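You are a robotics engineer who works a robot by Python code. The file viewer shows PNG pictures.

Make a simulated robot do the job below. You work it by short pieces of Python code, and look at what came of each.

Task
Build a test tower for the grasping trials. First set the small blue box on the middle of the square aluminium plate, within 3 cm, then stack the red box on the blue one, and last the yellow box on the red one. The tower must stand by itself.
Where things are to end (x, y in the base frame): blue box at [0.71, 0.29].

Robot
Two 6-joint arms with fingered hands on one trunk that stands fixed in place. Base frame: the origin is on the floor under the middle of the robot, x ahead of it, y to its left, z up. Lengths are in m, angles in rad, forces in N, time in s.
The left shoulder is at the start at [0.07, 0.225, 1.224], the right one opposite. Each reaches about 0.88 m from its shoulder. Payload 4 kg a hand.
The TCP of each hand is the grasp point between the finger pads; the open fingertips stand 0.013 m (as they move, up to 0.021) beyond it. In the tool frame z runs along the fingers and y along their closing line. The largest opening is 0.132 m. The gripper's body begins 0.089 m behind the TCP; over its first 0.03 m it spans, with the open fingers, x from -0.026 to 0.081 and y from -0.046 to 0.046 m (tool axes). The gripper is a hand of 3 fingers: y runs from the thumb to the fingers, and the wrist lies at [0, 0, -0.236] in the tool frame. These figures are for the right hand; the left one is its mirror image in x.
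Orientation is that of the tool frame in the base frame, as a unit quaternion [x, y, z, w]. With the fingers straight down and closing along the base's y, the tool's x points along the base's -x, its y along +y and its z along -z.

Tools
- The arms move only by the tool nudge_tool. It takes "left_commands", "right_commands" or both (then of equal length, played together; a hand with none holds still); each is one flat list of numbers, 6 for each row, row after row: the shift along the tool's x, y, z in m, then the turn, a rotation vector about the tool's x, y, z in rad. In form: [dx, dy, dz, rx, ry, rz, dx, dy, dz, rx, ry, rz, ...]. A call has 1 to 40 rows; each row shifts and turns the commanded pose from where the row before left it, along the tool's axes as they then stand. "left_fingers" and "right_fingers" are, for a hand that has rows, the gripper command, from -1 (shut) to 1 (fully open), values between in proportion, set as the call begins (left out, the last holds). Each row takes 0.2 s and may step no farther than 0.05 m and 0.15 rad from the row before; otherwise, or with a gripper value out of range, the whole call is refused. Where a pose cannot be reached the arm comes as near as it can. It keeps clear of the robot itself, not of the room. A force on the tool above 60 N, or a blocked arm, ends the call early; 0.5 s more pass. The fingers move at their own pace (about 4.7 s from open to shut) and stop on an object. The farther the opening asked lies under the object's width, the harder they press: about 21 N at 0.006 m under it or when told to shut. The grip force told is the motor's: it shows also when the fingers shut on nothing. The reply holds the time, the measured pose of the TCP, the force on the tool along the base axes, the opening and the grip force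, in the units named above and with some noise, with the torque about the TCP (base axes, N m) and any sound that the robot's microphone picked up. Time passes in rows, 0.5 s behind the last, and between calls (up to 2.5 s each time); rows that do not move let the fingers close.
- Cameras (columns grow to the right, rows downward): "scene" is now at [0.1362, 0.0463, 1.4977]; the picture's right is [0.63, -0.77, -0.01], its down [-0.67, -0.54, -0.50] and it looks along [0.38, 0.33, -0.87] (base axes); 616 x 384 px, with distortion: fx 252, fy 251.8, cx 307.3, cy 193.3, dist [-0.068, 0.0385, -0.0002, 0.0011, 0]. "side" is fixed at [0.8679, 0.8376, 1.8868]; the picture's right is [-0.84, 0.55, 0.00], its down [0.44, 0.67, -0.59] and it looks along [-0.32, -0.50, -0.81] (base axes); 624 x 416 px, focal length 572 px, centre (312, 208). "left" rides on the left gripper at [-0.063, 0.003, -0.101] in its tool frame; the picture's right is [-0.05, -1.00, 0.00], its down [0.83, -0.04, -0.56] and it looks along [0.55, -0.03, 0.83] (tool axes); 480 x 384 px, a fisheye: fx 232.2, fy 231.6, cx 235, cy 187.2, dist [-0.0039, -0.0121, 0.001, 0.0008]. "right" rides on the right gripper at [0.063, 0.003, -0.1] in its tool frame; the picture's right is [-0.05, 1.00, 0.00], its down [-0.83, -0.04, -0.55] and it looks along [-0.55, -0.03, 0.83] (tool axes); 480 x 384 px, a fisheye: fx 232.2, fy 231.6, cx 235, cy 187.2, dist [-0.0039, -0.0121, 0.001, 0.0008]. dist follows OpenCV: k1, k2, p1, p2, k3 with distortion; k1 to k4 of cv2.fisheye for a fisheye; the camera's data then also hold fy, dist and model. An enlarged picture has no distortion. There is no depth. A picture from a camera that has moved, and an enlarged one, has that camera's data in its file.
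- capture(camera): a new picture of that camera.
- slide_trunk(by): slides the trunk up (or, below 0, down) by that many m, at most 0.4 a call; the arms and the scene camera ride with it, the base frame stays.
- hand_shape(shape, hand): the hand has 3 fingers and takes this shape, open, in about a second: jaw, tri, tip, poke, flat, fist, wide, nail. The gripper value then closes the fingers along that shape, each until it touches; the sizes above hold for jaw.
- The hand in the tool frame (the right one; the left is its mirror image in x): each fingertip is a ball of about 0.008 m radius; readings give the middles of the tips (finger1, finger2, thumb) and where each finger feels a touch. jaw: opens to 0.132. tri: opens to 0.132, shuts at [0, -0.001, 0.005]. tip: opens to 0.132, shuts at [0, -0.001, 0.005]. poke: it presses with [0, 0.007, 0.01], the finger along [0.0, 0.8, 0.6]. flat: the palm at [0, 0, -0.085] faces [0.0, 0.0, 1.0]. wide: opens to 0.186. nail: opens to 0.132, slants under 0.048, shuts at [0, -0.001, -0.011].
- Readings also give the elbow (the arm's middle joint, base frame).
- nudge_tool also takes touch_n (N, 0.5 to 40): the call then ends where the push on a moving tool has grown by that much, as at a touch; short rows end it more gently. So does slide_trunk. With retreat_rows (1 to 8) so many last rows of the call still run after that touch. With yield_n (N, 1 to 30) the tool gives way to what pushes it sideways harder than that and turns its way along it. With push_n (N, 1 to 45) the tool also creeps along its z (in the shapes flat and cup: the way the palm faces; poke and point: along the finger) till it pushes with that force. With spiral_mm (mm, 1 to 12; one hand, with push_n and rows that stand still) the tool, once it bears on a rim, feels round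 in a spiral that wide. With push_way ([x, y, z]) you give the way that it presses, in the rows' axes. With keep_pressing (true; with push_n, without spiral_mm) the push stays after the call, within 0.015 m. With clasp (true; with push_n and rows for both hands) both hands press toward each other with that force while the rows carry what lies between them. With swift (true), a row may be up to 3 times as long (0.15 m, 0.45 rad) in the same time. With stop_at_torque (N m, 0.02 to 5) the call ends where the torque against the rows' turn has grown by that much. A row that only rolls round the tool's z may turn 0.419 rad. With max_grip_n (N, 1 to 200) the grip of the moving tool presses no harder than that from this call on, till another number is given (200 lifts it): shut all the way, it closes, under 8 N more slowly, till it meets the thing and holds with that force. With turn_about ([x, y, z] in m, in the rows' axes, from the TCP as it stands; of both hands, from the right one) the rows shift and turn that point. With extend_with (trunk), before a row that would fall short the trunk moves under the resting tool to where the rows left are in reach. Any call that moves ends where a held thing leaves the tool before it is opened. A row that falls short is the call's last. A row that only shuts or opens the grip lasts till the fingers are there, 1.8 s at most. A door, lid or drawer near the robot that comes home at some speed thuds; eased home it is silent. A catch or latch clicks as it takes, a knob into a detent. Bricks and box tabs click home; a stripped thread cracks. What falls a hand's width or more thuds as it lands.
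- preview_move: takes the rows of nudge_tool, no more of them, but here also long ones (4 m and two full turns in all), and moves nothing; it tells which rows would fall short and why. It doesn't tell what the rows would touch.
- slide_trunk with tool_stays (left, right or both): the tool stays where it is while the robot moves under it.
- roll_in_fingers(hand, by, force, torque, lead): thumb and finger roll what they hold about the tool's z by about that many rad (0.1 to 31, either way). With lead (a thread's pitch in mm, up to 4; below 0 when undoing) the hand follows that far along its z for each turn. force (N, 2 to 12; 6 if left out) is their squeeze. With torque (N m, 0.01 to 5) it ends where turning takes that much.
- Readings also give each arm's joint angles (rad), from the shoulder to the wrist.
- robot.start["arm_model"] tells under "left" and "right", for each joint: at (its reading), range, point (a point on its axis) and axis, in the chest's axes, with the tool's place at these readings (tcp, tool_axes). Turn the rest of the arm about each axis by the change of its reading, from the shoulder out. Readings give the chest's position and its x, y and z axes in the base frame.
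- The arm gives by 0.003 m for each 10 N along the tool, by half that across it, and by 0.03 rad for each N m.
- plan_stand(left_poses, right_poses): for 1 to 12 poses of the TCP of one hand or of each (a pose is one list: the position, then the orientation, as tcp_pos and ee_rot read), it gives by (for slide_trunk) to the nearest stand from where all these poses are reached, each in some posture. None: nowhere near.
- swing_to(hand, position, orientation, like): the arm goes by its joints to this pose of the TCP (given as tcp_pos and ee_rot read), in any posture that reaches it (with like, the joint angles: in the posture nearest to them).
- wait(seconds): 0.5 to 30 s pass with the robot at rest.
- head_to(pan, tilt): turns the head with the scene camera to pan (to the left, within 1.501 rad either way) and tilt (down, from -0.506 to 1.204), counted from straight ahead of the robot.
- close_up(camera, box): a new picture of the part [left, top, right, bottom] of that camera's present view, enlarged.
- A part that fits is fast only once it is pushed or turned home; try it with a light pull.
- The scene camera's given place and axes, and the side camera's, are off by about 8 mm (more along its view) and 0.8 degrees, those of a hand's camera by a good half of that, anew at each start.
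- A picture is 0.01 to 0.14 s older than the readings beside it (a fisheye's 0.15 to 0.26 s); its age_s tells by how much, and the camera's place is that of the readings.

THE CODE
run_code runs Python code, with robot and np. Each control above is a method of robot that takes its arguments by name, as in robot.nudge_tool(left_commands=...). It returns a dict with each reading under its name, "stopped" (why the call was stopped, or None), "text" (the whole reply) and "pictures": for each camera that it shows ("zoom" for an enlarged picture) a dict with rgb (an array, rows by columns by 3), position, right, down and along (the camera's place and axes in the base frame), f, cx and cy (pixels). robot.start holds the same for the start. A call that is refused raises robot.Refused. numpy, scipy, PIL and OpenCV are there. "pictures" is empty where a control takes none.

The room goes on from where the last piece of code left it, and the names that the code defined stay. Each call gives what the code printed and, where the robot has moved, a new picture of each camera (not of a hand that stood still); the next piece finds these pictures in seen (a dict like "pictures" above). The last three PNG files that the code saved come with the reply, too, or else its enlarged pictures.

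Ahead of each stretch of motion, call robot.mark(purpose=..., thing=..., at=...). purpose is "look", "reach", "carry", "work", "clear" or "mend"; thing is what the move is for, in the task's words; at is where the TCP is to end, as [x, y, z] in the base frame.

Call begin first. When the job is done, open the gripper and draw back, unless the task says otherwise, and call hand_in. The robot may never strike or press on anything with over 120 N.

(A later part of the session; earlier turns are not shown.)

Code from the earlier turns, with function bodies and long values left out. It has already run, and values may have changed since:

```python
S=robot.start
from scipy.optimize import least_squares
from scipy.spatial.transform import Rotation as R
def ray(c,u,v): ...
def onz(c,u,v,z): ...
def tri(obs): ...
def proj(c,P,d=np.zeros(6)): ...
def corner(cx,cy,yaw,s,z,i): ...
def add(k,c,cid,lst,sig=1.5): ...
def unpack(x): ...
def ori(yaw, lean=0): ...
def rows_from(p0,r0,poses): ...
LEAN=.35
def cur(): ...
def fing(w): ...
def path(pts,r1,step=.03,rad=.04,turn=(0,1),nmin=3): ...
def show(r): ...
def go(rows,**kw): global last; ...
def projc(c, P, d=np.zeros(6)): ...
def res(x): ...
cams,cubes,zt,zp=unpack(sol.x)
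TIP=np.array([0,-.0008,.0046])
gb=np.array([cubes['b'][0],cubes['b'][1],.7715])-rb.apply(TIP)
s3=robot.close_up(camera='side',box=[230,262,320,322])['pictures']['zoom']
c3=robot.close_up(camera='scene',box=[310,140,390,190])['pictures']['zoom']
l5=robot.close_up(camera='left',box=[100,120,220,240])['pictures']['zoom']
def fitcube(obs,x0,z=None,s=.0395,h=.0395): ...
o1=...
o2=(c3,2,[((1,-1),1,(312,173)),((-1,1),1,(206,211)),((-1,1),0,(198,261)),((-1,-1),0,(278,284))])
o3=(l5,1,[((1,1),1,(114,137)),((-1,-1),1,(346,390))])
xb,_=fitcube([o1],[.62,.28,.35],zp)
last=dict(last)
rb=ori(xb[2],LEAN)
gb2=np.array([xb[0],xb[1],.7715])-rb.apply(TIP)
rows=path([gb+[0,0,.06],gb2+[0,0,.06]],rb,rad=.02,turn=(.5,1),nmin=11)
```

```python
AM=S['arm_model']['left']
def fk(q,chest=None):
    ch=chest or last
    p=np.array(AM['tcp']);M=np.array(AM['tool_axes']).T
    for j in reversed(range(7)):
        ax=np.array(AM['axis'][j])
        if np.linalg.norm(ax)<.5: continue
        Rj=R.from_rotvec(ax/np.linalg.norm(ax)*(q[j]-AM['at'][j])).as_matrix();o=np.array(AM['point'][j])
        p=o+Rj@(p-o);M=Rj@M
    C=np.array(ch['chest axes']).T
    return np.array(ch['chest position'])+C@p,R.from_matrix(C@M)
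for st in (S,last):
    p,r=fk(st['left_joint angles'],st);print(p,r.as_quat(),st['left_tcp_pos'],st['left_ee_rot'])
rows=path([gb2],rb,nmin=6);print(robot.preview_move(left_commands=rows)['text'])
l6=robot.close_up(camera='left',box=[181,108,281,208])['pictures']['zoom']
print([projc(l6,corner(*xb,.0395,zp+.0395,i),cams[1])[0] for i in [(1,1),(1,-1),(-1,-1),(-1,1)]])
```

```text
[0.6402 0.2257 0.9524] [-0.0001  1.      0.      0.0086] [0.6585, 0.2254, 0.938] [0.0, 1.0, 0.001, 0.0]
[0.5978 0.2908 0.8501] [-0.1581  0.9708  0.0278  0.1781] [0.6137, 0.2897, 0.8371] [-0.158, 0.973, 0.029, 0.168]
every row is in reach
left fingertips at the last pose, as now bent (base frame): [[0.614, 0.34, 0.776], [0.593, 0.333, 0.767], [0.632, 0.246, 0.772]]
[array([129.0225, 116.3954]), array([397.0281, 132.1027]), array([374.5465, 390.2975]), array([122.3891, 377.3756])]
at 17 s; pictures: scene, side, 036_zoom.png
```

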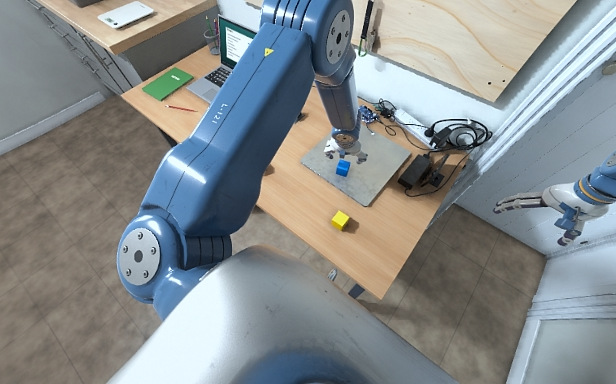

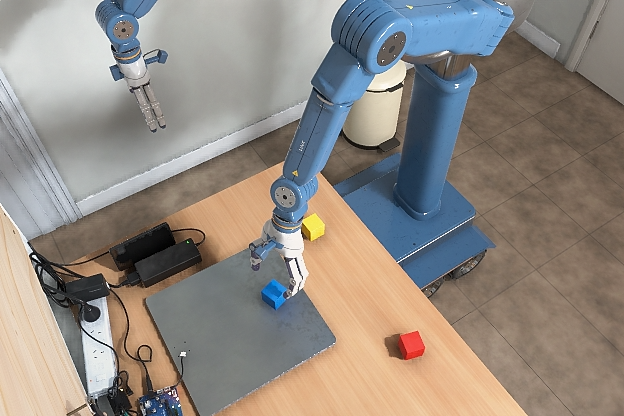

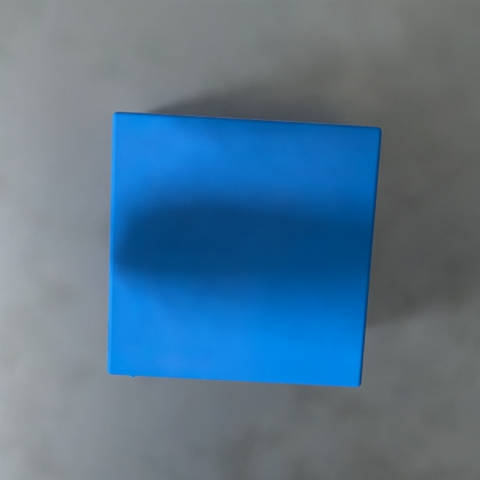

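```python
pS,rS=fk(S['left_joint angles'],S);dR=R.from_quat(S['left_ee_rot'])*rS.inv();dP=np.array(S['left_tcp_pos'])-dR.apply(pS)
def fk2(q):
    p,r=fk(q,S);return dR.apply(p)+dP,dR*r
print(fk2(last['left_joint angles'])[0],last['left_tcp_pos'])
J=[0,1,3,4,5,6]
def ik(p,r,q0):
    def f(x):
        q=np.zeros(7);q[J]=x;a,b=fk2(q);return np.r_[a-p,.2*(b*r.inv()).as_rotvec(),1e-4*(x-np.array(q0)[J])]
    so=least_squares(f,np.array(q0)[J]);q=np.zeros(7);q[J]=so.x;return q,np.abs(so.fun[:6]).max()
def trace(rows,p=None,r=None,q=None,pr=True):
    if p is None: p,r=cur();q=last['left_joint angles']
    Q=[]
    for w in np.reshape(rows,(-1,6)):
        p=p+r.apply(w[:3]);r=r*R.from_rotvec(w[3:]);q,e=ik(p,r,q);Q.append(q)
        if pr:print(p.round(3),q.round(2),round(e,4))
    return p,r,q
np.set_printoptions(linewidth=150)
trace(rows)
for lean in (.2,.25,.3,.35):
    print('lean',lean)
    for nm,p,yaw in [('b',gb2,.31),('t1',[.709,.29,.775],0),('t1',[.709,.29,.775],.15),('t3',[.709,.29,.855],0),('t4',[.709,.29,.92],0),('r',[.433,.542,.766],-.285),('r+',[.433,.542,.84],-.285),('y',[.444,.18,.766],.027),('y+',[.444,.18,.86],.027)]:
        q,e=ik(np.array(p),ori(yaw,lean),S['left_joint angles']);print(nm,yaw,q.round(2),round(e,4))
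```

```text
[0.6146 0.291  0.8374] [0.6137, 0.2897, 0.8371]
[0.614 0.29  0.833] [ 2.06  0.12  0.    1.66 -1.25 -0.13  3.  ] 0.0
[0.614 0.29  0.821] [ 2.03  0.12  0.    1.64 -1.35 -0.12  3.1 ] 0.0
[0.614 0.29  0.806] [ 1.99  0.12  0.    1.62 -1.49 -0.11  3.25] 0.0
[0.614 0.29  0.792] [ 1.94  0.11  0.    1.59 -1.64 -0.11  3.4 ] 0.0
[0.614 0.29  0.78 ] [ 1.91  0.11  0.    1.57 -1.75 -0.1   3.51] 0.0
[0.614 0.29  0.776] [ 1.9   0.11  0.    1.56 -1.8  -0.1   3.55] 0.0
lean 0.2
b 0.31 [ 1.88  0.13  0.    1.42 -0.29 -0.25  2.03] 0.0
t1 0 [ 1.64  0.12  0.    0.82  0.03 -0.6   1.43] 0.0
t1 0.15 [ 1.64  0.1   0.    0.82 -0.02 -0.6   1.63] 0.0
t3 0 [ 1.87  0.13  0.    1.02 -0.01 -0.63  1.46] 0.0
t4 0 [ 2.02  0.13  0.    1.1  -0.04 -0.7   1.48] 0.0
r -0.285 [ 2.16  1.21  0.    1.57 -1.05 -0.39  1.15] 0.0
r+ -0.285 [ 2.71  1.57  0.    1.64 -1.54 -0.97  1.33] 0.0093
y 0.027 [ 1.99 -0.24  0.    2.07 -0.15  0.3   1.97] 0.0
y+ 0.027 [ 2.31 -0.32  0.    2.24 -0.76  0.22  2.62] 0.0
lean 0.25
b 0.31 [ 1.89  0.12  0.    1.47 -0.5  -0.17  2.24] 0.0
t1 0 [ 1.67  0.12  0.    0.91  0.05 -0.5   1.41] 0.0
t1 0.15 [ 1.67  0.1   0.    0.91 -0.04 -0.49  1.65] 0.0
t3 0 [ 1.9   0.13  0.    1.1  -0.01 -0.53  1.45] 0.0
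t4 0 [ 2.05  0.14  0.    1.18 -0.05 -0.6   1.48] 0.0
r -0.285 [ 2.2   1.27  0.    1.58 -1.11 -0.37  1.15] 0.0
r+ -0.285 [ 2.7   1.57  0.    1.62 -1.51 -0.94  1.3 ] 0.0136
y 0.027 [ 1.98 -0.25  0.    2.1  -0.08  0.39  1.92] 0.0
y+ 0.027 [ 2.31 -0.34  0.    2.27 -0.54  0.29  2.42] 0.0
lean 0.3
b 0.31 [ 1.89  0.12  0.    1.52  2.18  0.11 -0.43] 0.0
t1 0 [ 1.7   0.12  0.    0.99  0.07 -0.4   1.39] 0.0
t1 0.15 [ 1.7   0.1   0.    0.99 -0.06 -0.39  1.67] 0.0
t3 0 [ 1.92  0.14  0.    1.17 -0.01 -0.44  1.44] 0.0
t4 0 [ 2.08  0.14  0.    1.25 -0.05 -0.51  1.47] 0.0
r -0.285 [ 2.25  1.35  0.    1.6  -1.18 -0.37  1.15] 0.0
r+ -0.285 [ 2.68  1.57  0.    1.61 -1.47 -0.9   1.26] 0.0176
y 0.027 [ 1.97 -0.26  0.    2.12 -0.03  0.47  1.89] 0.0
y+ 0.027 [ 2.3  -0.36  0.    2.31 -0.4   0.37  2.31] 0.0
lean 0.35
b 0.31 [1.9  0.11 0.   1.56 1.34 0.1  0.41] 0.0
t1 0 [ 1.72  0.13  0.    1.06  0.1  -0.3   1.35] 0.0
t1 0.15 [ 1.72  0.1   0.    1.06 -0.09 -0.29  1.7 ] 0.0
t3 0 [ 1.94  0.14  0.    1.23  0.   -0.34  1.43] 0.0
t4 0 [ 2.1   0.15  0.    1.31 -0.05 -0.42  1.47] 0.0
r -0.285 [ 2.32  1.46  0.    1.61 -1.29 -0.4   1.16] 0.0
r+ -0.285 [ 2.67  1.57  0.    1.59 -1.43 -0.85  1.21] 0.0211
y 0.027 [ 1.95 -0.27  0.    2.14  0.01  0.56  1.87] 0.0
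y+ 0.027 [ 2.29 -0.39  0.    2.33 -0.3   0.45  2.23] 0.0
at 17 s; pictures: none, as the robot has not moved
```

```python
LEAN=.2
xb2,e=fitcube([(l6,1,[((1,1),1,(113,111)),((1,-1),1,(382,127)),((-1,-1),1,(361,388)),((-1,1),1,(108,374))])],[.62,.28,.35],zp);print(xb2,e)
xb=(xb+xb2)/2
rb=ori(xb[2],LEAN)
gb2=np.array([xb[0],xb[1],.7715])-rb.apply(TIP)
rows=path([gb2],rb,nmin=7,turn=(0,.7));trace(rows)
pv=robot.preview_move(left_commands=rows)['text'];print(pv)
if pv.startswith('every'):
    robot.mark(purpose='reach',thing='blue box',at=[float(v) for v in gb2])
    go(rows,touch_n=8);print(gb2,rb.as_quat())
```

```text
[0.6154 0.2924 0.3129] 1.5480628998777206
[0.614 0.29  0.834] [ 2.06  0.12  0.    1.65 -1.09 -0.14  2.85] 0.0
[0.614 0.29  0.825] [ 2.03  0.12  0.    1.61 -0.83 -0.15  2.58] 0.0
[0.614 0.29  0.813] [ 1.99  0.13  0.    1.56 -0.56 -0.19  2.31] 0.0
[0.614 0.291 0.8  ] [ 1.95  0.13  0.    1.49 -0.37 -0.24  2.11] 0.0
[0.614 0.291 0.788] [ 1.91  0.13  0.    1.45 -0.3  -0.26  2.04] 0.0
[0.614 0.292 0.779] [ 1.89  0.13  0.    1.43 -0.3  -0.25  2.04] 0.0
[0.614 0.292 0.776] [ 1.88  0.13  0.    1.42 -0.29 -0.25  2.03] 0.0
every row is in reach
left fingertips at the last pose, as now bent (base frame): [[0.614, 0.341, 0.774], [0.592, 0.334, 0.769], [0.631, 0.247, 0.772]]
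time: 20.5
left_tcp_pos: [0.6155, 0.292, 0.7752]
left_ee_rot: [-0.152, 0.982, 0.013, 0.108]
left_contact_force: [-0.8, -0.3, 0.5]
left_wrist_torque: [0.03, 0.01, 0.02]
left_gripper_width: 0.0786
left_grip_force: 0.0
left_shape: jaw
left_fingertips: [[-0.0122, 0.0468, 0.0051], [0.0122, 0.0465, 0.0046], [0.0001, -0.0481, 0.0047]]
left_joint angles: [1.876, 0.136, 0.0, 1.431, -0.328, -0.216, 2.056]
left_elbow: [0.3841, 0.2695, 1.2925]
left joints allow a turn about the tool's z of: [4.887, -1.047]
trunk travel left (down, up): [-0.757, 0.083]
chest position: [0.0237, 0.0005, 1.2235]
chest axes: [[0.9998, 0.0, -0.0193], [0.0, 1.0, 0.0], [0.0193, 0.0, 0.9998]]
head pan, tilt: [0.686, 1.031]
[0.6144 0.2917 0.776 ] [-0.155   0.9829  0.0155  0.0986]
at 20 s; pictures: scene, left, side
```

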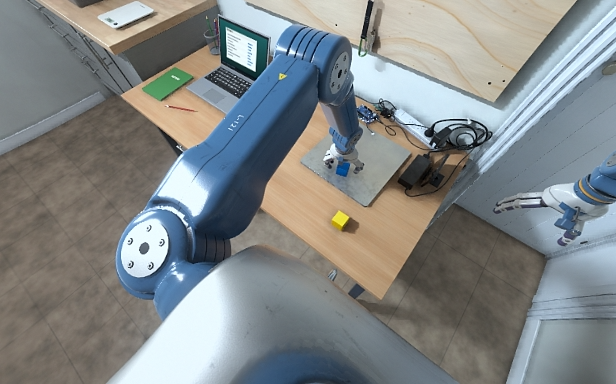

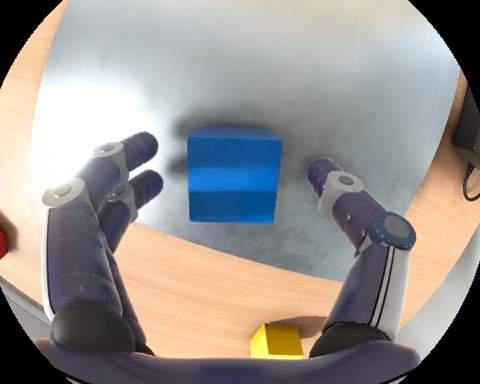

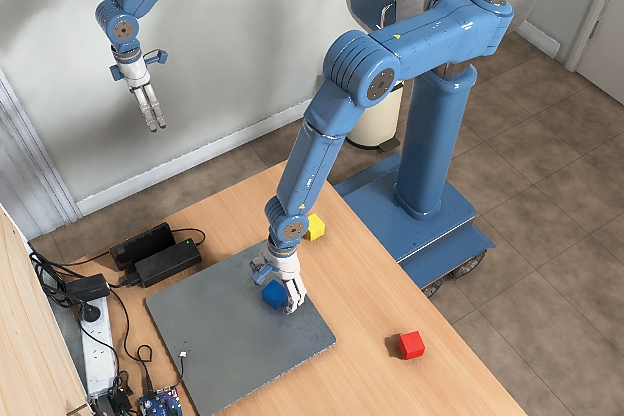

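```python
go([0.]*6,left_fingers=-1,max_grip_n=12)
l7=robot.close_up(camera='left',box=[165,110,305,250])['pictures']['zoom']
```

```text
time: 22.8
left_tcp_pos: [0.6155, 0.2921, 0.7751]
left_ee_rot: [-0.152, 0.982, 0.013, 0.108]
left_contact_force: [-0.5, 0.1, 0.1]
left_mean force: [0.06, 0.01, 0.04]
left_wrist_torque: [0.0, 0.01, 0.02]
left_gripper_width: 0.0357
left_grip_force: 11.8
left_shape: jaw
left_fingertips: [[-0.0126, 0.0247, 0.0056], [0.0118, 0.0245, 0.0053], [-0.0005, -0.0268, 0.0041]]
left_touch: [[-0.0118, 0.0196, 0.0053], [0.011, 0.019, 0.0047], [-0.0002, -0.0211, 0.0045]]
left_joint angles: [1.876, 0.136, 0.0, 1.431, -0.328, -0.216, 2.056]
left_elbow: [0.3841, 0.2695, 1.2925]
left joints allow a turn about the tool's z of: [4.887, -1.047]
trunk travel left (down, up): [-0.757, 0.083]
chest position: [0.0237, 0.0005, 1.2235]
chest axes: [[0.9998, 0.0, -0.0193], [0.0, 1.0, 0.0], [0.0193, 0.0, 0.9998]]
head pan, tilt: [0.686, 1.031]
at 23 s; pictures: scene, left, side, 042_zoom.png
```

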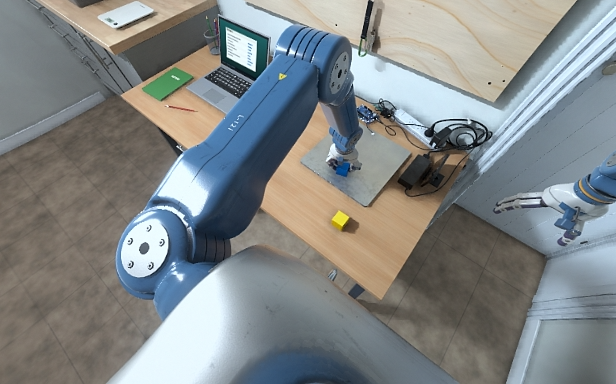

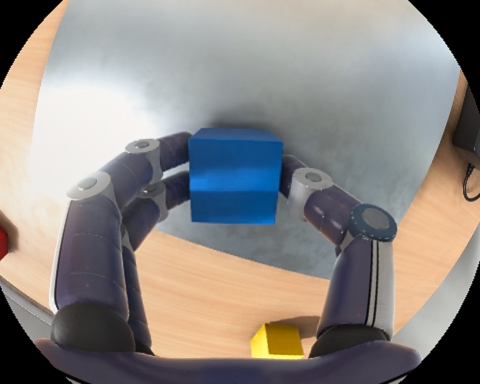

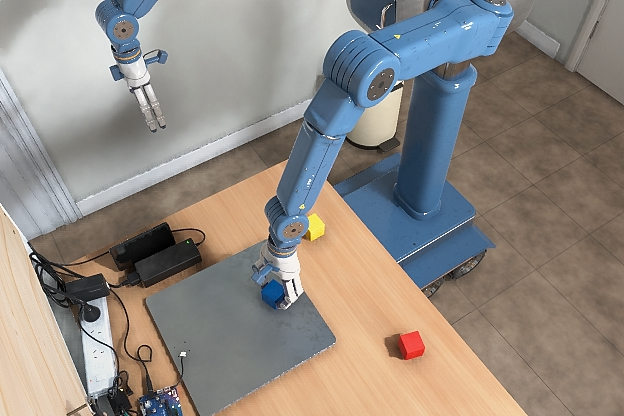

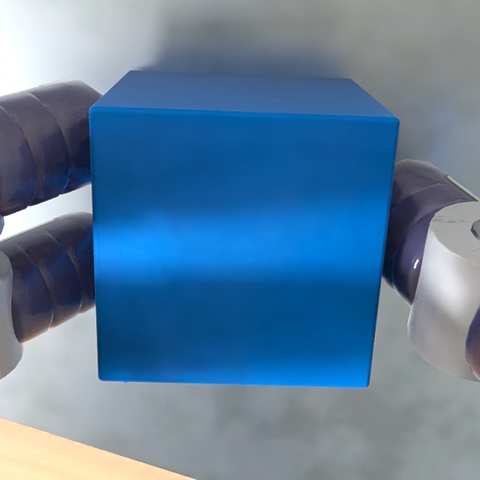

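```python
ob=(l7,1,[((1,1),1,(89,108)),((1,-1),1,(400,118)),((-1,-1),1,(370,388)),((-1,1),1,(98,381)),((1,1),0,(131,70)),((1,-1),0,(351,78))])
xh,e=fitcube([ob],[.62,.28,.35,.75]);print(xh,e)
p,r=cur();inh=r.inv().apply(np.array([xh[0],xh[1],zp])-p);print(inh)
rp=R.from_rotvec([0,0,-xh[2]])*r
pp=np.array([.71,.29,zp])-rp.apply(inh)
rows=path([p+[0,0,.035],pp+[0,0,.035],pp+[0,0,.006]],rp,rad=.02,turn=(.1,.9),step=.025)
pv=robot.preview_move(left_commands=rows+list(rp.inv().apply([0,0,-.01]))+[0,0,0])['text'];print(pv)
if pv.startswith('every'):
    robot.mark(purpose='carry',thing='blue box',at=[float(v) for v in pp])
    go(rows)
    p,r=cur()
    if last['stopped'] is None and last['left_gripper_width']>.03:
        d=np.r_[pp[:2]-p[:2],0]
        rows=rows_from(p,r,[(p+d*min(1,k/2)+[0,0,-.002*k],rp) for k in range(1,6)])
        go(rows,touch_n=2.5)
    print(pp,rp.as_quat())
```

```text
[0.6162 0.292  0.3169 0.7484] 3.401526683532211
[ 0.0048 -0.0002  0.0248]
every row is in reach
left fingertips at the last pose, as now bent (base frame): [[0.723, 0.316, 0.77], [0.7, 0.316, 0.765], [0.711, 0.264, 0.768]]
time: 25.6
left_tcp_pos: [0.7108, 0.2915, 0.7831]
left_ee_rot: [0.004, 0.994, 0.0, 0.108]
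left_contact_force: [0.0, 0.4, -0.3]
left_wrist_torque: [0.0, -0.01, 0.0]
left_gripper_width: 0.0357
left_grip_force: 12.2
left_shape: jaw
left_fingertips: [[-0.0126, 0.0247, 0.0056], [0.0118, 0.0245, 0.0053], [-0.0005, -0.0268, 0.0041]]
left_touch: [[-0.0117, 0.0201, 0.0056], [0.0102, 0.019, 0.0052], [-0.0004, -0.0217, 0.0048]]
left_joint angles: [1.665, 0.122, 0.0, 0.853, 0.035, -0.578, 1.41]
left_elbow: [0.392, 0.2616, 1.224]
left joints allow a turn about the tool's z of: [4.363, -1.571]
trunk travel left (down, up): [-0.757, 0.083]
chest position: [0.0238, 0.0005, 1.2235]
chest axes: [[0.9998, 0.0, -0.0193], [0.0, 1.0, 0.0], [0.0193, 0.0, 0.9998]]
head pan, tilt: [0.686, 1.031]
time: 27.3
left_tcp_pos: [0.7085, 0.2896, 0.7744]
left_ee_rot: [0.004, 0.994, -0.005, 0.11]
left_contact_force: [0.2, -0.7, 1.0]
left_wrist_torque: [-0.04, 0.01, 0.02]
left_gripper_width: 0.0358
left_grip_force: 12.0
left_shape: jaw
left_fingertips: [[-0.0126, 0.0247, 0.0056], [0.0118, 0.0245, 0.0053], [-0.0005, -0.0268, 0.0041]]
left_touch: [[-0.0115, 0.0204, 0.0045], [0.0105, 0.0193, 0.0045], [0.0007, -0.0216, 0.0045]]
left_joint angles: [1.655, 0.124, 0.0, 0.862, 0.058, -0.555, 1.391]
left_elbow: [0.3939, 0.2641, 1.2213]
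left joints allow a turn about the tool's z of: [4.363, -1.571]
trunk travel left (down, up): [-0.757, 0.083]
chest position: [0.0236, 0.0005, 1.2235]
chest axes: [[0.9998, 0.0, -0.0192], [0.0, 1.0, 0.0], [0.0192, 0.0, 0.9998]]
head pan, tilt: [0.686, 1.031]
stopped in row 5 (left hand): the force on the tool changed by as much as was asked; the commanded pose now lies on the row's line, as far along as the tool got
[0.7094 0.2904 0.7751] [ 0.0048  0.994  -0.0042  0.1087]
at 27 s; pictures: scene, left, side
```

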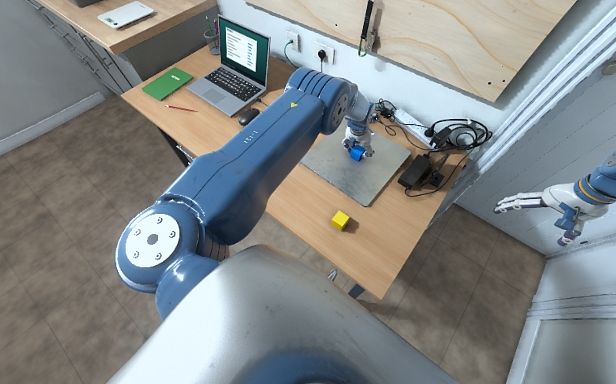

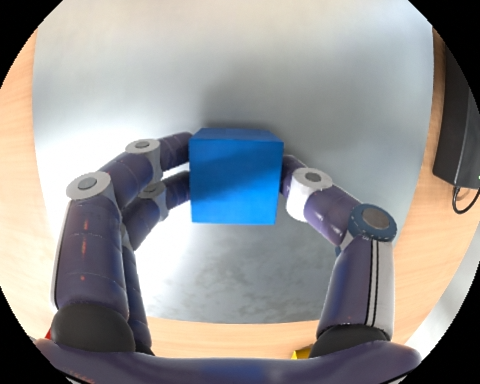

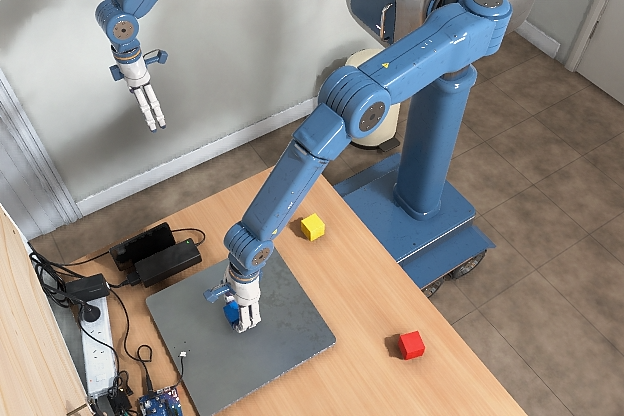

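```python
p,r=cur();blue_place=p+r.apply(inh);print(blue_place)
qn=last['left_joint angles']
for yaw in (-.285,1.286):
  for lean in (.15,.2):
    for z in (.766,.80,.83):
        q,e=ik(np.array([.433,.542,z]),ori(yaw,lean),[2.1,1,0,1.5,-1,-.3,1.2+(yaw>0)*1.5]);print(yaw,lean,z,q.round(2),round(e,4))
rr=ori(cubes['r'][2],.18)
gr=np.array([cubes['r'][0],cubes['r'][1],zt+.0215])-rr.apply(TIP)
rows=path([p+[0,0,.065],gr+[.02,-.015,.06]],rr,rad=.03,turn=(.15,1),step=.04)
pe,re,qe=trace(rows)
print(robot.preview_move(left_commands=rows+rows_from(pe,re,[(gr+[0,0,.035],rr),(gr,rr)]))['text'])
```

```text
[0.7092 0.2892 0.7492]
-0.285 0.15 0.766 [ 2.13  1.14  0.    1.55 -0.99 -0.41  1.14] 0.0
-0.285 0.15 0.8 [ 2.37  1.32  0.    1.62 -1.31 -0.63  1.31] 0.0
-0.285 0.15 0.83 [ 2.69  1.57  0.    1.65 -1.57 -0.97  1.36] 0.0025
-0.285 0.2 0.766 [ 2.16  1.21  0.    1.57 -1.05 -0.39  1.15] 0.0
-0.285 0.2 0.8 [ 2.5   1.48  0.    1.64 -1.47 -0.71  1.33] 0.0
-0.285 0.2 0.83 [ 2.68  1.57  0.    1.64 -1.55 -0.93  1.33] 0.007
1.286 0.15 0.766 [ 2.07  0.98  0.    1.61 -1.38 -0.45  3.23] 0.0
1.286 0.15 0.8 [ 2.24  1.09  0.    1.68 -1.48 -0.61  3.23] 0.0
1.286 0.15 0.83 [ 2.41  1.2   0.    1.73 -1.56 -0.77  3.22] 0.0
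1.286 0.2 0.766 [ 2.07  0.97  0.    1.64 -1.55 -0.46  3.41] 0.0
1.286 0.2 0.8 [ 2.24  1.08  0.    1.71 -1.61 -0.61  3.37] 0.0
1.286 0.2 0.83 [ 2.41  1.2   0.    1.76 -1.66 -0.78  3.32] 0.0
[0.708 0.29  0.779] [ 1.67  0.12  0.    0.87  0.06 -0.56  1.4 ] 0.0
[0.708 0.29  0.792] [ 1.71  0.12  0.    0.91  0.05 -0.56  1.4 ] 0.0
[0.708 0.29  0.811] [ 1.76  0.13  0.    0.97  0.03 -0.56  1.41] 0.0
[0.699 0.298 0.832] [ 1.85  0.15  0.    1.07  0.01 -0.54  1.4 ] 0.0
[0.678 0.318 0.838] [ 1.91  0.21  0.    1.19 -0.01 -0.49  1.34] 0.0
[0.653 0.341 0.837] [ 1.96  0.28  0.    1.3  -0.06 -0.43  1.29] 0.0
[0.627 0.366 0.835] [ 2.01  0.37  0.    1.39 -0.14 -0.39  1.25] 0.0
[0.599 0.391 0.834] [ 2.05  0.47  0.    1.47 -0.26 -0.35  1.24] 0.0
[0.572 0.417 0.833] [ 2.09  0.58  0.    1.54 -0.43 -0.34  1.27] 0.0
[0.546 0.441 0.831] [ 2.14  0.71  0.    1.59 -0.62 -0.35  1.32] 0.0
[0.521 0.464 0.83 ] [ 2.19  0.83  0.    1.62 -0.82 -0.38  1.36] 0.0
[0.499 0.485 0.829] [ 2.25  0.96  0.    1.64 -0.98 -0.44  1.39] 0.0
[0.48  0.503 0.828] [ 2.31  1.09  0.    1.66 -1.12 -0.51  1.39] 0.0
[0.466 0.516 0.827] [ 2.38  1.2   0.    1.66 -1.23 -0.58  1.38] 0.0
[0.456 0.525 0.827] [ 2.44  1.29  0.    1.66 -1.31 -0.65  1.37] 0.0
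[0.453 0.528 0.827] [ 2.47  1.32  0.    1.66 -1.35 -0.68  1.36] 0.0
every row is in reach
left fingertips at the last pose, as now bent (base frame): [[0.453, 0.564, 0.765], [0.431, 0.571, 0.761], [0.427, 0.518, 0.764]]
at 27 s; pictures: scene, side
```

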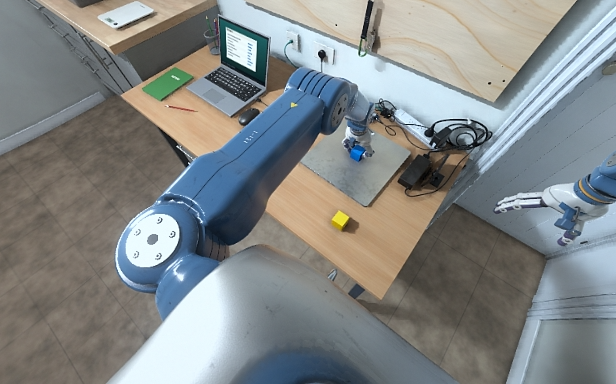

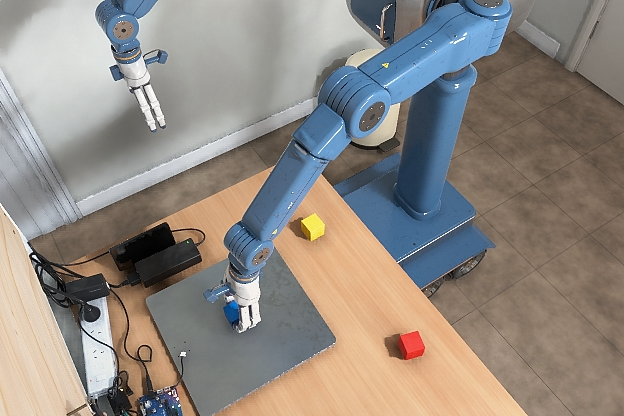

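```python
p,r=cur()
robot.mark(purpose='clear',thing='blue box',at=[float(v) for v in p])
go([0.]*6,left_fingers=fing(.058))
p,r=cur()
rr=ori(cubes['r'][2],.17)
gr=np.array([cubes['r'][0],cubes['r'][1],zt+.0215])-rr.apply(TIP)
rows=path([p+[0,0,.065],gr+[.018,-.012,.055]],rr,rad=.03,turn=(.15,1),step=.04)
robot.mark(purpose='reach',thing='red box',at=[float(v) for v in gr])
go(rows,left_fingers=fing(.078))
c=robot.capture(camera='left')['pictures']['left']
u,v=projc(c,[cubes['r'][0],cubes['r'][1],zt+.03],cams[1])[0]
l8=robot.close_up(camera='left',box=[int(u-55),int(v-55),int(u+55),int(v+55)])['pictures']['zoom']
s4=robot.close_up(camera='side',box=[190,285,280,345])['pictures']['zoom']
CS=[(1,1),(1,-1),(-1,-1),(-1,1)]
print([projc(l8,corner(*cubes['r'][:3],.0395,zt+.0395,i),cams[1])[0] for i in CS])
print([projc(s4,corner(*blue_place[:2],0,.0395,zp+.0395,i),cams[0])[0] for i in CS])
```

```text
time: 29.1
left_tcp_pos: [0.7085, 0.2905, 0.7767]
left_ee_rot: [0.006, 0.994, -0.003, 0.109]
left_contact_force: [-0.1, 0.3, 1.1]
left_mean force: [0.11, 0.26, 0.05]
left_wrist_torque: [0.0, 0.02, 0.01]
left_gripper_width: 0.0581
left_grip_force: 0.1
left_shape: jaw
left_fingertips: [[-0.0121, 0.0374, 0.0051], [0.0121, 0.0372, 0.0048], [-0.0004, -0.0387, 0.0038]]
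left_joint angles: [1.651, 0.122, 0.0, 0.853, 0.049, -0.564, 1.398]
left_elbow: [0.3923, 0.2617, 1.2173]
left joints allow a turn about the tool's z of: [4.363, -1.571]
trunk travel left (down, up): [-0.757, 0.083]
chest position: [0.0237, 0.0005, 1.2235]
chest axes: [[0.9998, 0.0, -0.0193], [0.0, 1.0, 0.0], [0.0193, 0.0, 0.9998]]
head pan, tilt: [0.686, 1.031]
time: 33.2
left_tcp_pos: [0.4519, 0.5286, 0.8189]
left_ee_rot: [0.142, 0.986, -0.017, 0.082]
left_contact_force: [0.0, -0.3, -0.6]
left_wrist_torque: [-0.01, -0.02, 0.01]
left_gripper_width: 0.0767
left_grip_force: 0.0
left_shape: jaw
left_fingertips: [[-0.0116, 0.0471, 0.0049], [0.0124, 0.046, 0.0052], [-0.0002, -0.0481, 0.0039]]
left_joint angles: [2.384, 1.255, 0.0, 1.627, -1.23, -0.62, 1.3]
left_elbow: [0.162, 0.5321, 1.2752]
left joints allow a turn about the tool's z of: [4.189, -1.745]
trunk travel left (down, up): [-0.757, 0.083]
chest position: [0.0235, 0.0006, 1.2235]
chest axes: [[0.9998, 0.0, -0.0191], [0.0, 1.0, -0.0001], [0.0191, 0.0001, 0.9998]]
head pan, tilt: [0.686, 1.031]
[array([122.1774, 147.6167]), array([376.9112, 158.0805]), array([357.9334, 377.9811]), array([128.4242, 370.7344])]
[array([285.6656, 263.0778]), array([224.9251, 162.167 ]), array([339.6476,  99.4347]), array([401.6423, 198.2335])]
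at 33 s; pictures: scene, left, side, 053_zoom.png, 054_zoom.png
```

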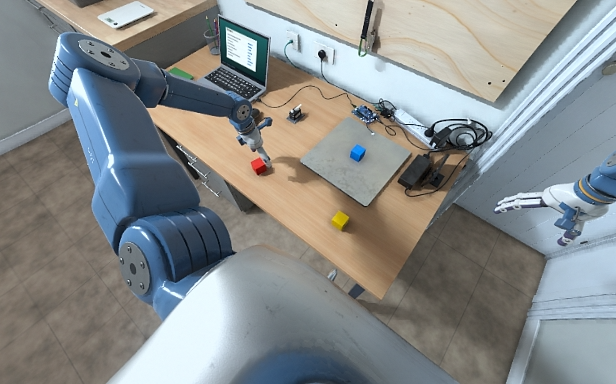

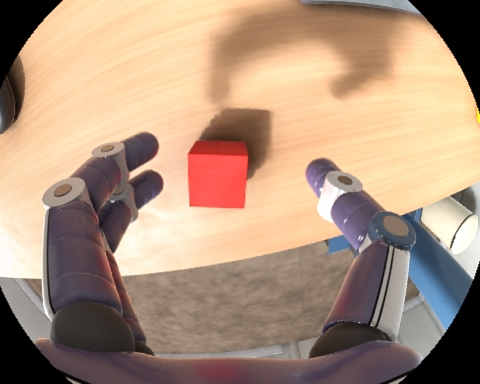

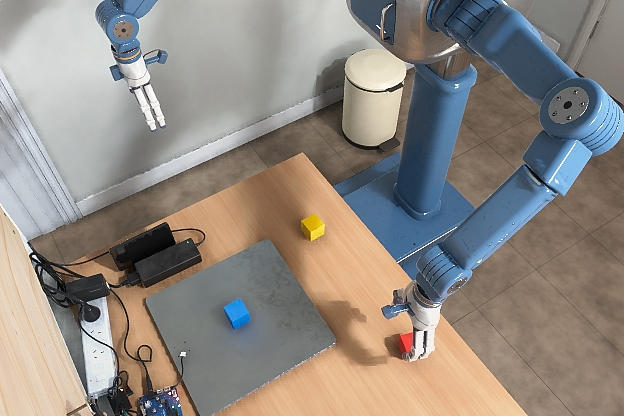

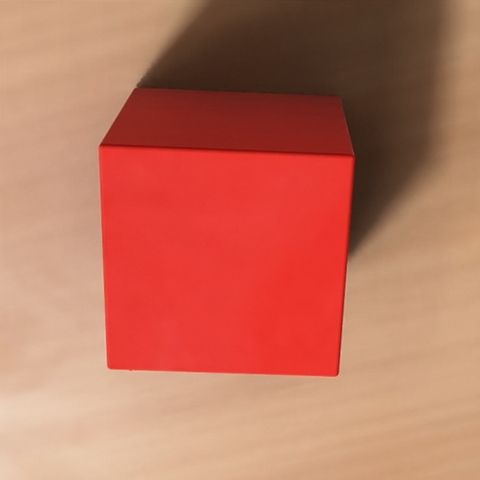

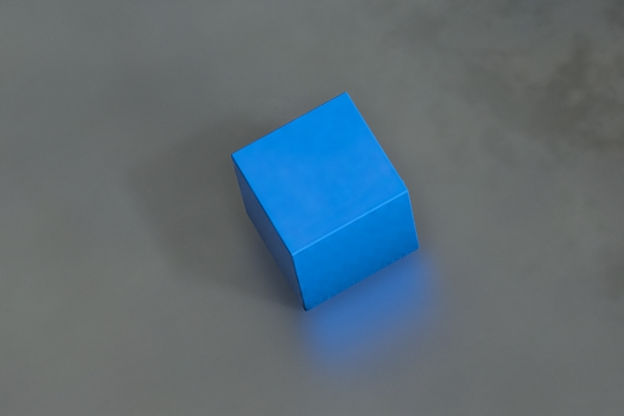

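```python
xB,e=fitcube([(s4,0,[((1,1),1,(292,255)),((1,-1),1,(231,154)),((-1,-1),1,(346,91)),((-1,1),1,(408,190)),((1,1),0,(306,311)),((-1,1),0,(419,248))])],[.71,.29,0],zp);print('blue',xB,e)
orr=(l8,1,[((1,1),1,(99,145)),((1,-1),1,(355,155)),((-1,-1),1,(339,377)),((-1,1),1,(107,369)),((1,1),0,(135,88)),((1,-1),0,(341,97))])
print(fitcube([orr],[.43,.54,-.28,.74]))
xr,e=fitcube([orr],[.43,.54,-.28],zt);print('red',xr,e)
rr=ori(xr[2],.17)
gr=np.array([xr[0],xr[1]-.001,zt+.0215])-rr.apply(TIP)
rows=path([gr+[0,0,.036],gr],rr,rad=.015,nmin=7);trace(rows)
pv=robot.preview_move(left_commands=rows)['text'];print(pv)
if pv.startswith('every'):
    robot.mark(purpose='reach',thing='red box',at=[float(v) for v in gr])
    go(rows,touch_n=8);print(gr,rr.as_quat())
```

```text
blue [ 0.7063  0.2878 -0.0016] 0.6043376764566801
(array([ 0.435 ,  0.5449, -0.2857,  0.7408]), np.float64(1.277024393679568))
red [ 0.4349  0.545  -0.2857] 1.293436806291652
[0.45  0.531 0.817] [ 2.39  1.27  0.    1.63 -1.25 -0.63  1.31] 0.0
[0.444 0.536 0.812] [ 2.4   1.3   0.    1.63 -1.28 -0.64  1.3 ] 0.0
[0.438 0.542 0.804] [ 2.39  1.33  0.    1.61 -1.29 -0.63  1.28] 0.0
[0.435 0.545 0.791] [ 2.31  1.28  0.    1.59 -1.22 -0.55  1.24] 0.0
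[0.434 0.545 0.779] [ 2.22  1.22  0.    1.57 -1.11 -0.47  1.19] 0.0
[0.434 0.545 0.77 ] [ 2.16  1.18  0.    1.55 -1.02 -0.42  1.14] 0.0
[0.434 0.545 0.767] [ 2.14  1.16  0.    1.55 -0.98 -0.4   1.11] 0.0
every row is in reach
left fingertips at the last pose, as now bent (base frame): [[0.459, 0.588, 0.764], [0.436, 0.594, 0.76], [0.421, 0.5, 0.762]]
time: 36.3
left_tcp_pos: [0.4344, 0.5474, 0.7667]
left_ee_rot: [0.143, 0.986, -0.016, 0.085]
left_contact_force: [-0.3, 0.6, -0.3]
left_wrist_torque: [-0.01, -0.01, -0.02]
left_gripper_width: 0.0767
left_grip_force: 0.1
left_shape: jaw
left_fingertips: [[-0.0116, 0.0471, 0.0049], [0.0124, 0.046, 0.0052], [-0.0002, -0.0481, 0.0039]]
left_joint angles: [2.126, 1.161, 0.0, 1.532, -0.935, -0.396, 1.065]
left_elbow: [0.1949, 0.5224, 1.2657]
left joints allow a turn about the tool's z of: [3.84, -2.094]
trunk travel left (down, up): [-0.757, 0.083]
chest position: [0.0235, 0.0006, 1.2235]
chest axes: [[0.9998, 0.0, -0.0192], [0.0, 1.0, -0.0001], [0.0192, 0.0001, 0.9998]]
head pan, tilt: [0.686, 1.031]
[0.4343 0.545  0.7666] [ 0.1419  0.9862 -0.0121  0.084 ]
at 36 s; pictures: scene, left, side
```

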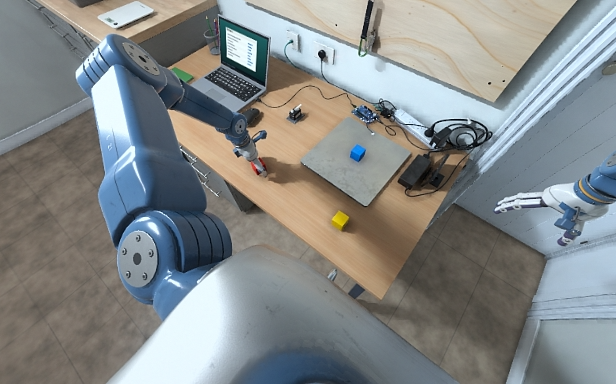

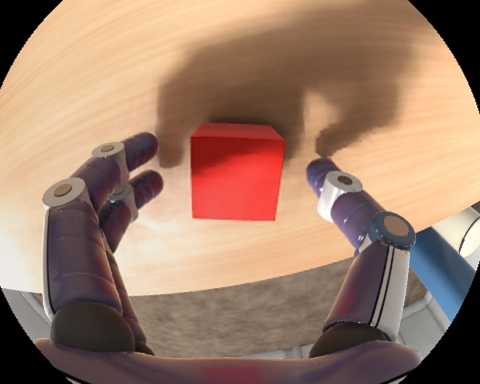

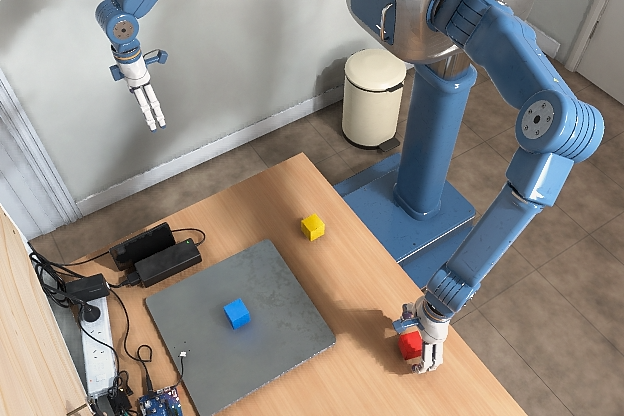

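```python
go([0.]*6,left_fingers=-1,max_grip_n=12)
l9=robot.close_up(camera='left',box=[165,110,305,250])['pictures']['zoom']
```

```text
time: 38.6
left_tcp_pos: [0.4344, 0.5474, 0.7668]
left_ee_rot: [0.143, 0.986, -0.016, 0.085]
left_contact_force: [-0.1, 0.7, -0.3]
left_mean force: [0.18, 0.06, 0.13]
left_wrist_torque: [0.0, -0.02, 0.03]
left_gripper_width: 0.0368
left_grip_force: 12.0
left_shape: jaw
left_fingertips: [[-0.0114, 0.0265, 0.0046], [0.0123, 0.0265, 0.0051], [-0.0004, -0.0263, 0.0043]]
left_touch: [[-0.0119, 0.0191, 0.0052], [0.0118, 0.0194, 0.0048], [0.0004, -0.0196, 0.0042]]
left_joint angles: [2.128, 1.162, 0.0, 1.532, -0.937, -0.398, 1.066]
left_elbow: [0.1949, 0.5224, 1.2657]
left joints allow a turn about the tool's z of: [3.84, -2.094]
trunk travel left (down, up): [-0.757, 0.083]
chest position: [0.0235, 0.0006, 1.2235]
chest axes: [[0.9998, 0.0, -0.0192], [0.0, 1.0, 0.0], [0.0192, 0.0, 0.9998]]
head pan, tilt: [0.686, 1.031]
at 39 s; pictures: scene, left, side, 060_zoom.png
```

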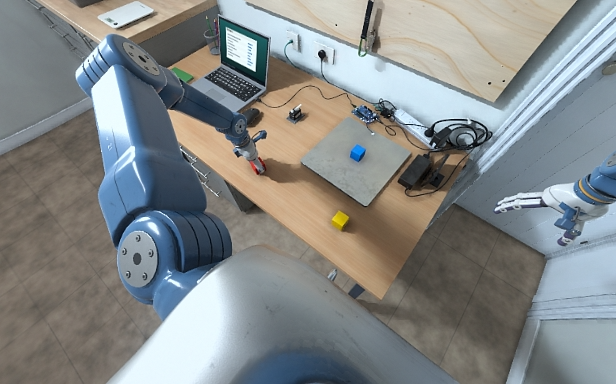

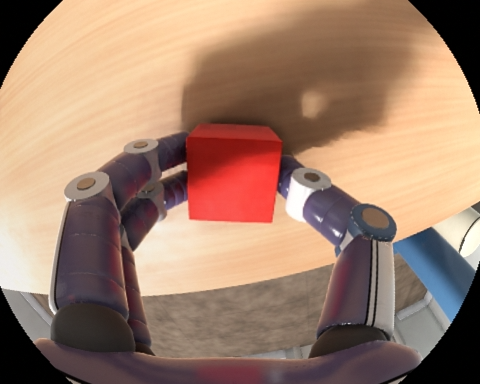

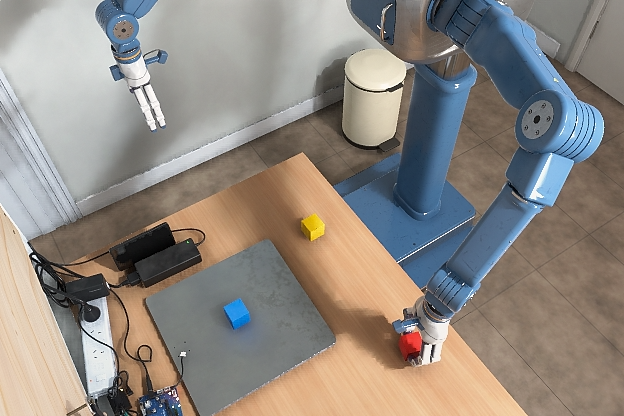

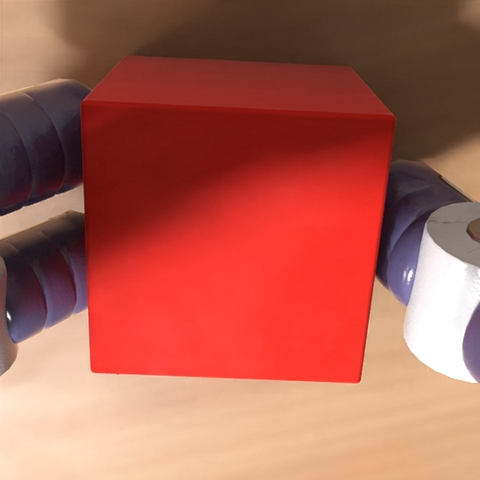

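```python
ob=(l9,1,[((1,1),1,(81,100)),((1,-1),1,(396,115)),((-1,-1),1,(361,383)),((-1,1),1,(90,373)),((1,1),0,(125,55)),((1,-1),0,(351,66))])
xh,e=fitcube([ob],[.43,.54,-.28,.74]);print(xh,e)
p,r=cur();inh=r.inv().apply(np.array([xh[0],xh[1],xh[3]])-p);print(inh)
rp=R.from_rotvec([0,0,-xh[2]])*r
T=np.array([.7085,.2892])
pp=np.r_[T,zp+.0395]-rp.apply(inh)
rows=path([p+[.005,-.005,.05],pp+[-.02,.018,.04],pp+[0,0,.035],pp+[0,0,.01]],rp,rad=.025,turn=(.1,.85),step=.035)
trace(rows)
pv=robot.preview_move(left_commands=rows+list(rp.inv().apply([0,0,-.014]))+[0,0,0])['text'];print(pv)
if pv.startswith('every'):
    robot.mark(purpose='carry',thing='red box',at=[float(v) for v in pp])
    go(rows);print(pp,rp.as_quat())
    s5=robot.close_up(camera='side',box=[190,278,280,338])['pictures']['zoom']
    c5=robot.close_up(camera='scene',box=[326,128,390,168])['pictures']['zoom']
    l10=robot.close_up(camera='left',box=[165,100,305,240])['pictures']['zoom']
```

```text
[ 0.4362  0.5469 -0.291   0.7399] 2.468490734225199
[0.0028 0.0002 0.0268]
[0.435 0.547 0.77 ] [ 2.15  1.18  0.    1.54 -0.97 -0.42  1.09] 0.0
[0.436 0.546 0.78 ] [ 2.22  1.22  0.    1.56 -1.07 -0.47  1.15] 0.0
[0.437 0.544 0.796] [ 2.33  1.29  0.    1.59 -1.21 -0.57  1.23] 0.0
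[0.446 0.536 0.812] [ 2.4   1.3   0.    1.62 -1.27 -0.63  1.3 ] 0.0
[0.462 0.52  0.82 ] [ 2.35  1.19  0.    1.64 -1.18 -0.57  1.35] 0.0
[0.483 0.501 0.824] [ 2.27  1.04  0.    1.63 -1.04 -0.49  1.37] 0.0
[0.505 0.48  0.827] [ 2.22  0.91  0.    1.62 -0.89 -0.43  1.37] 0.0
[0.528 0.458 0.831] [ 2.17  0.78  0.    1.6  -0.72 -0.39  1.35] 0.0
[0.553 0.434 0.835] [ 2.13  0.66  0.    1.56 -0.55 -0.38  1.33] 0.0
[0.577 0.411 0.839] [ 2.09  0.55  0.    1.52 -0.4  -0.39  1.31] 0.0
[0.602 0.388 0.843] [ 2.06  0.45  0.    1.45 -0.27 -0.41  1.3 ] 0.0
[0.625 0.365 0.846] [ 2.03  0.36  0.    1.38 -0.17 -0.45  1.32] 0.0
[0.648 0.344 0.85 ] [ 1.99  0.28  0.    1.3  -0.11 -0.5   1.36] 0.0
[0.668 0.325 0.853] [ 1.96  0.22  0.    1.22 -0.06 -0.55  1.4 ] 0.0
[0.686 0.308 0.855] [ 1.92  0.17  0.    1.12 -0.03 -0.6   1.43] 0.0
[0.701 0.295 0.852] [ 1.87  0.14  0.    1.03 -0.01 -0.65  1.44] 0.0
[0.707 0.289 0.84 ] [ 1.82  0.12  0.    0.96  0.   -0.66  1.45] 0.0
[0.707 0.289 0.83 ] [ 1.79  0.12  0.    0.94  0.01 -0.66  1.44] 0.0
[0.707 0.289 0.826] [ 1.78  0.12  0.    0.93  0.01 -0.66  1.44] 0.0
every row is in reach
left fingertips at the last pose, as now bent (base frame): [[0.72, 0.315, 0.808], [0.696, 0.315, 0.803], [0.708, 0.263, 0.806]]
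time: 43.5
left_tcp_pos: [0.707, 0.289, 0.8233]
left_ee_rot: [-0.003, 0.996, 0.003, 0.089]
left_contact_force: [0.0, -0.2, -0.5]
left_wrist_torque: [0.01, 0.03, -0.02]
left_gripper_width: 0.0367
left_grip_force: 11.8
left_shape: jaw
left_fingertips: [[-0.0114, 0.0265, 0.0046], [0.0123, 0.0265, 0.0051], [-0.0004, -0.0263, 0.0043]]
left_touch: [[-0.0116, 0.0202, 0.005], [0.0128, 0.0195, 0.0051], [0.0006, -0.0198, 0.0035]]
left_joint angles: [1.777, 0.117, 0.0, 0.935, -0.016, -0.642, 1.473]
left_elbow: [0.3885, 0.2608, 1.2594]
left joints allow a turn about the tool's z of: [4.363, -1.396]
trunk travel left (down, up): [-0.757, 0.083]
chest position: [0.0237, 0.0006, 1.2235]
chest axes: [[0.9998, 0.0, -0.0193], [0.0, 1.0, 0.0], [0.0193, 0.0, 0.9998]]
head pan, tilt: [0.686, 1.031]
[0.7066 0.2892 0.8163] [-0.0014  0.9963 -0.0035  0.0864]
at 43 s; pictures: scene, left, side, 064_zoom.png, 065_zoom.png, 066_zoom.png
```

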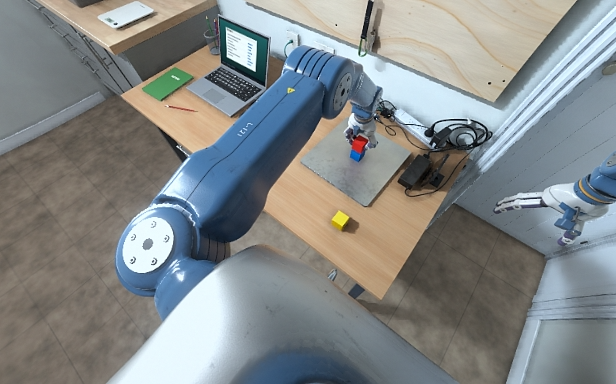

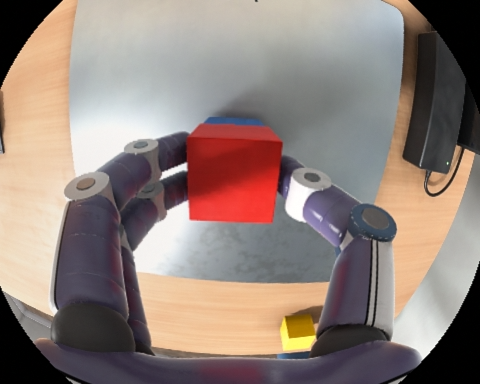

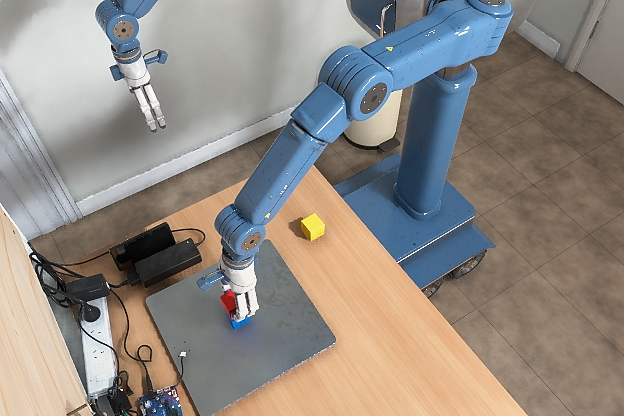

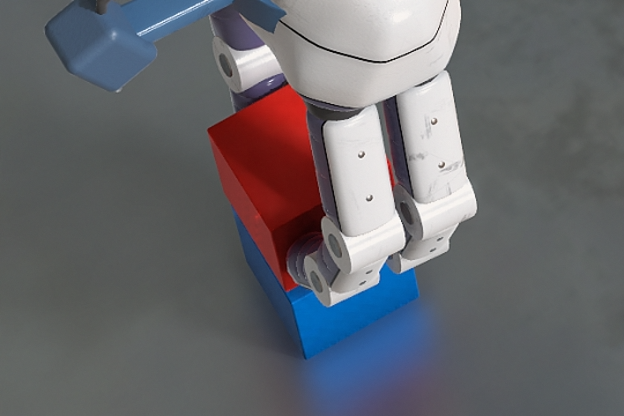

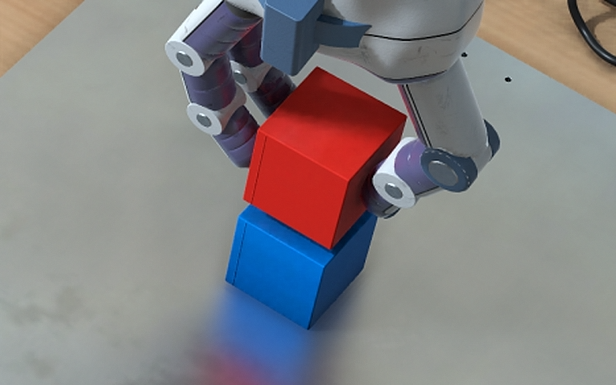

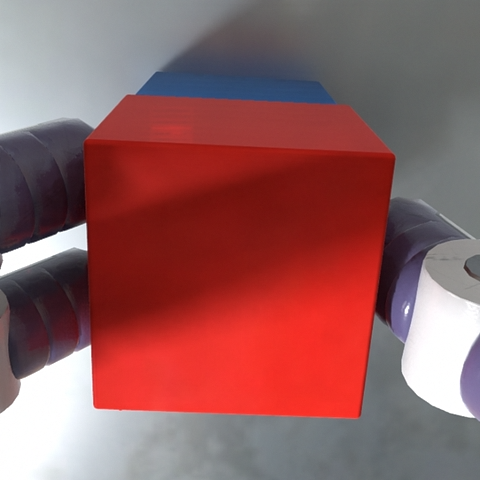

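```python
fr,e1=fitcube([(s5,0,[((1,-1),1,(207,129)),((1,1),1,(270,231)),((1,1),0,(285,291))]),(c5,2,[((1,1),1,(317,67)),((1,-1),1,(407,116)),((-1,-1),1,(348,179)),((-1,1),1,(259,127)),((-1,1),0,(243,199)),((-1,-1),0,(331,250))])],[.71,.29,0,.8])
fb,e2=fitcube([(s5,0,[((1,1),1,(292,303)),((1,1),0,(306,359)),((-1,1),0,(419,296))]),(c5,2,[((-1,-1),1,(324,266)),((-1,1),1,(239,216)),((-1,1),0,(225,280)),((-1,-1),0,(308,330))])],[.71,.29,0,.75])
print(fr,e1,fb,e2)
d=np.r_[fb[:2]-fr[:2],0];print(d)
if np.linalg.norm(d)<.005:
    p,r=cur()
    rows=rows_from(p,r,[(p+d*min(1,k/2)+[0,0,-.002*k],r) for k in range(1,8)])
    go(rows,touch_n=2.5)
    c6=robot.close_up(camera='scene',box=[326,128,390,168])['pictures']['zoom']
```

```text
[ 0.7071  0.288  -0.0081  0.7982] 2.41145298046888 [ 0.7059  0.2879 -0.015   0.7497] 0.9437276314916403
[-0.0012 -0.0002  0.    ]
time: 45.3
left_tcp_pos: [0.7064, 0.2885, 0.8161]
left_ee_rot: [-0.003, 0.996, 0.003, 0.089]
left_contact_force: [0.3, -0.1, -0.7]
left_wrist_torque: [0.0, -0.02, -0.02]
left_gripper_width: 0.037
left_grip_force: 12.2
left_shape: jaw
left_fingertips: [[-0.0114, 0.0265, 0.0046], [0.0123, 0.0265, 0.0051], [-0.0004, -0.0263, 0.0043]]
left_touch: [[-0.0103, 0.0199, 0.0051], [0.0124, 0.0194, 0.0042], [0.0003, -0.0199, 0.0041]]
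left_joint angles: [1.756, 0.113, 0.0, 0.927, -0.012, -0.632, 1.473]
left_elbow: [0.3901, 0.2616, 1.2516]
left joints allow a turn about the tool's z of: [4.363, -1.396]
trunk travel left (down, up): [-0.757, 0.083]
chest position: [0.0236, 0.0005, 1.2235]
chest axes: [[0.9998, 0.0, -0.0192], [0.0, 1.0, 0.0], [0.0192, 0.0, 0.9998]]
head pan, tilt: [0.686, 1.031]
stopped in row 7 (left hand): the force on the tool changed by as much as was asked; the commanded pose now lies on the row's line, as far along as the tool got
at 45 s; pictures: scene, left, side, 069_zoom.png
```

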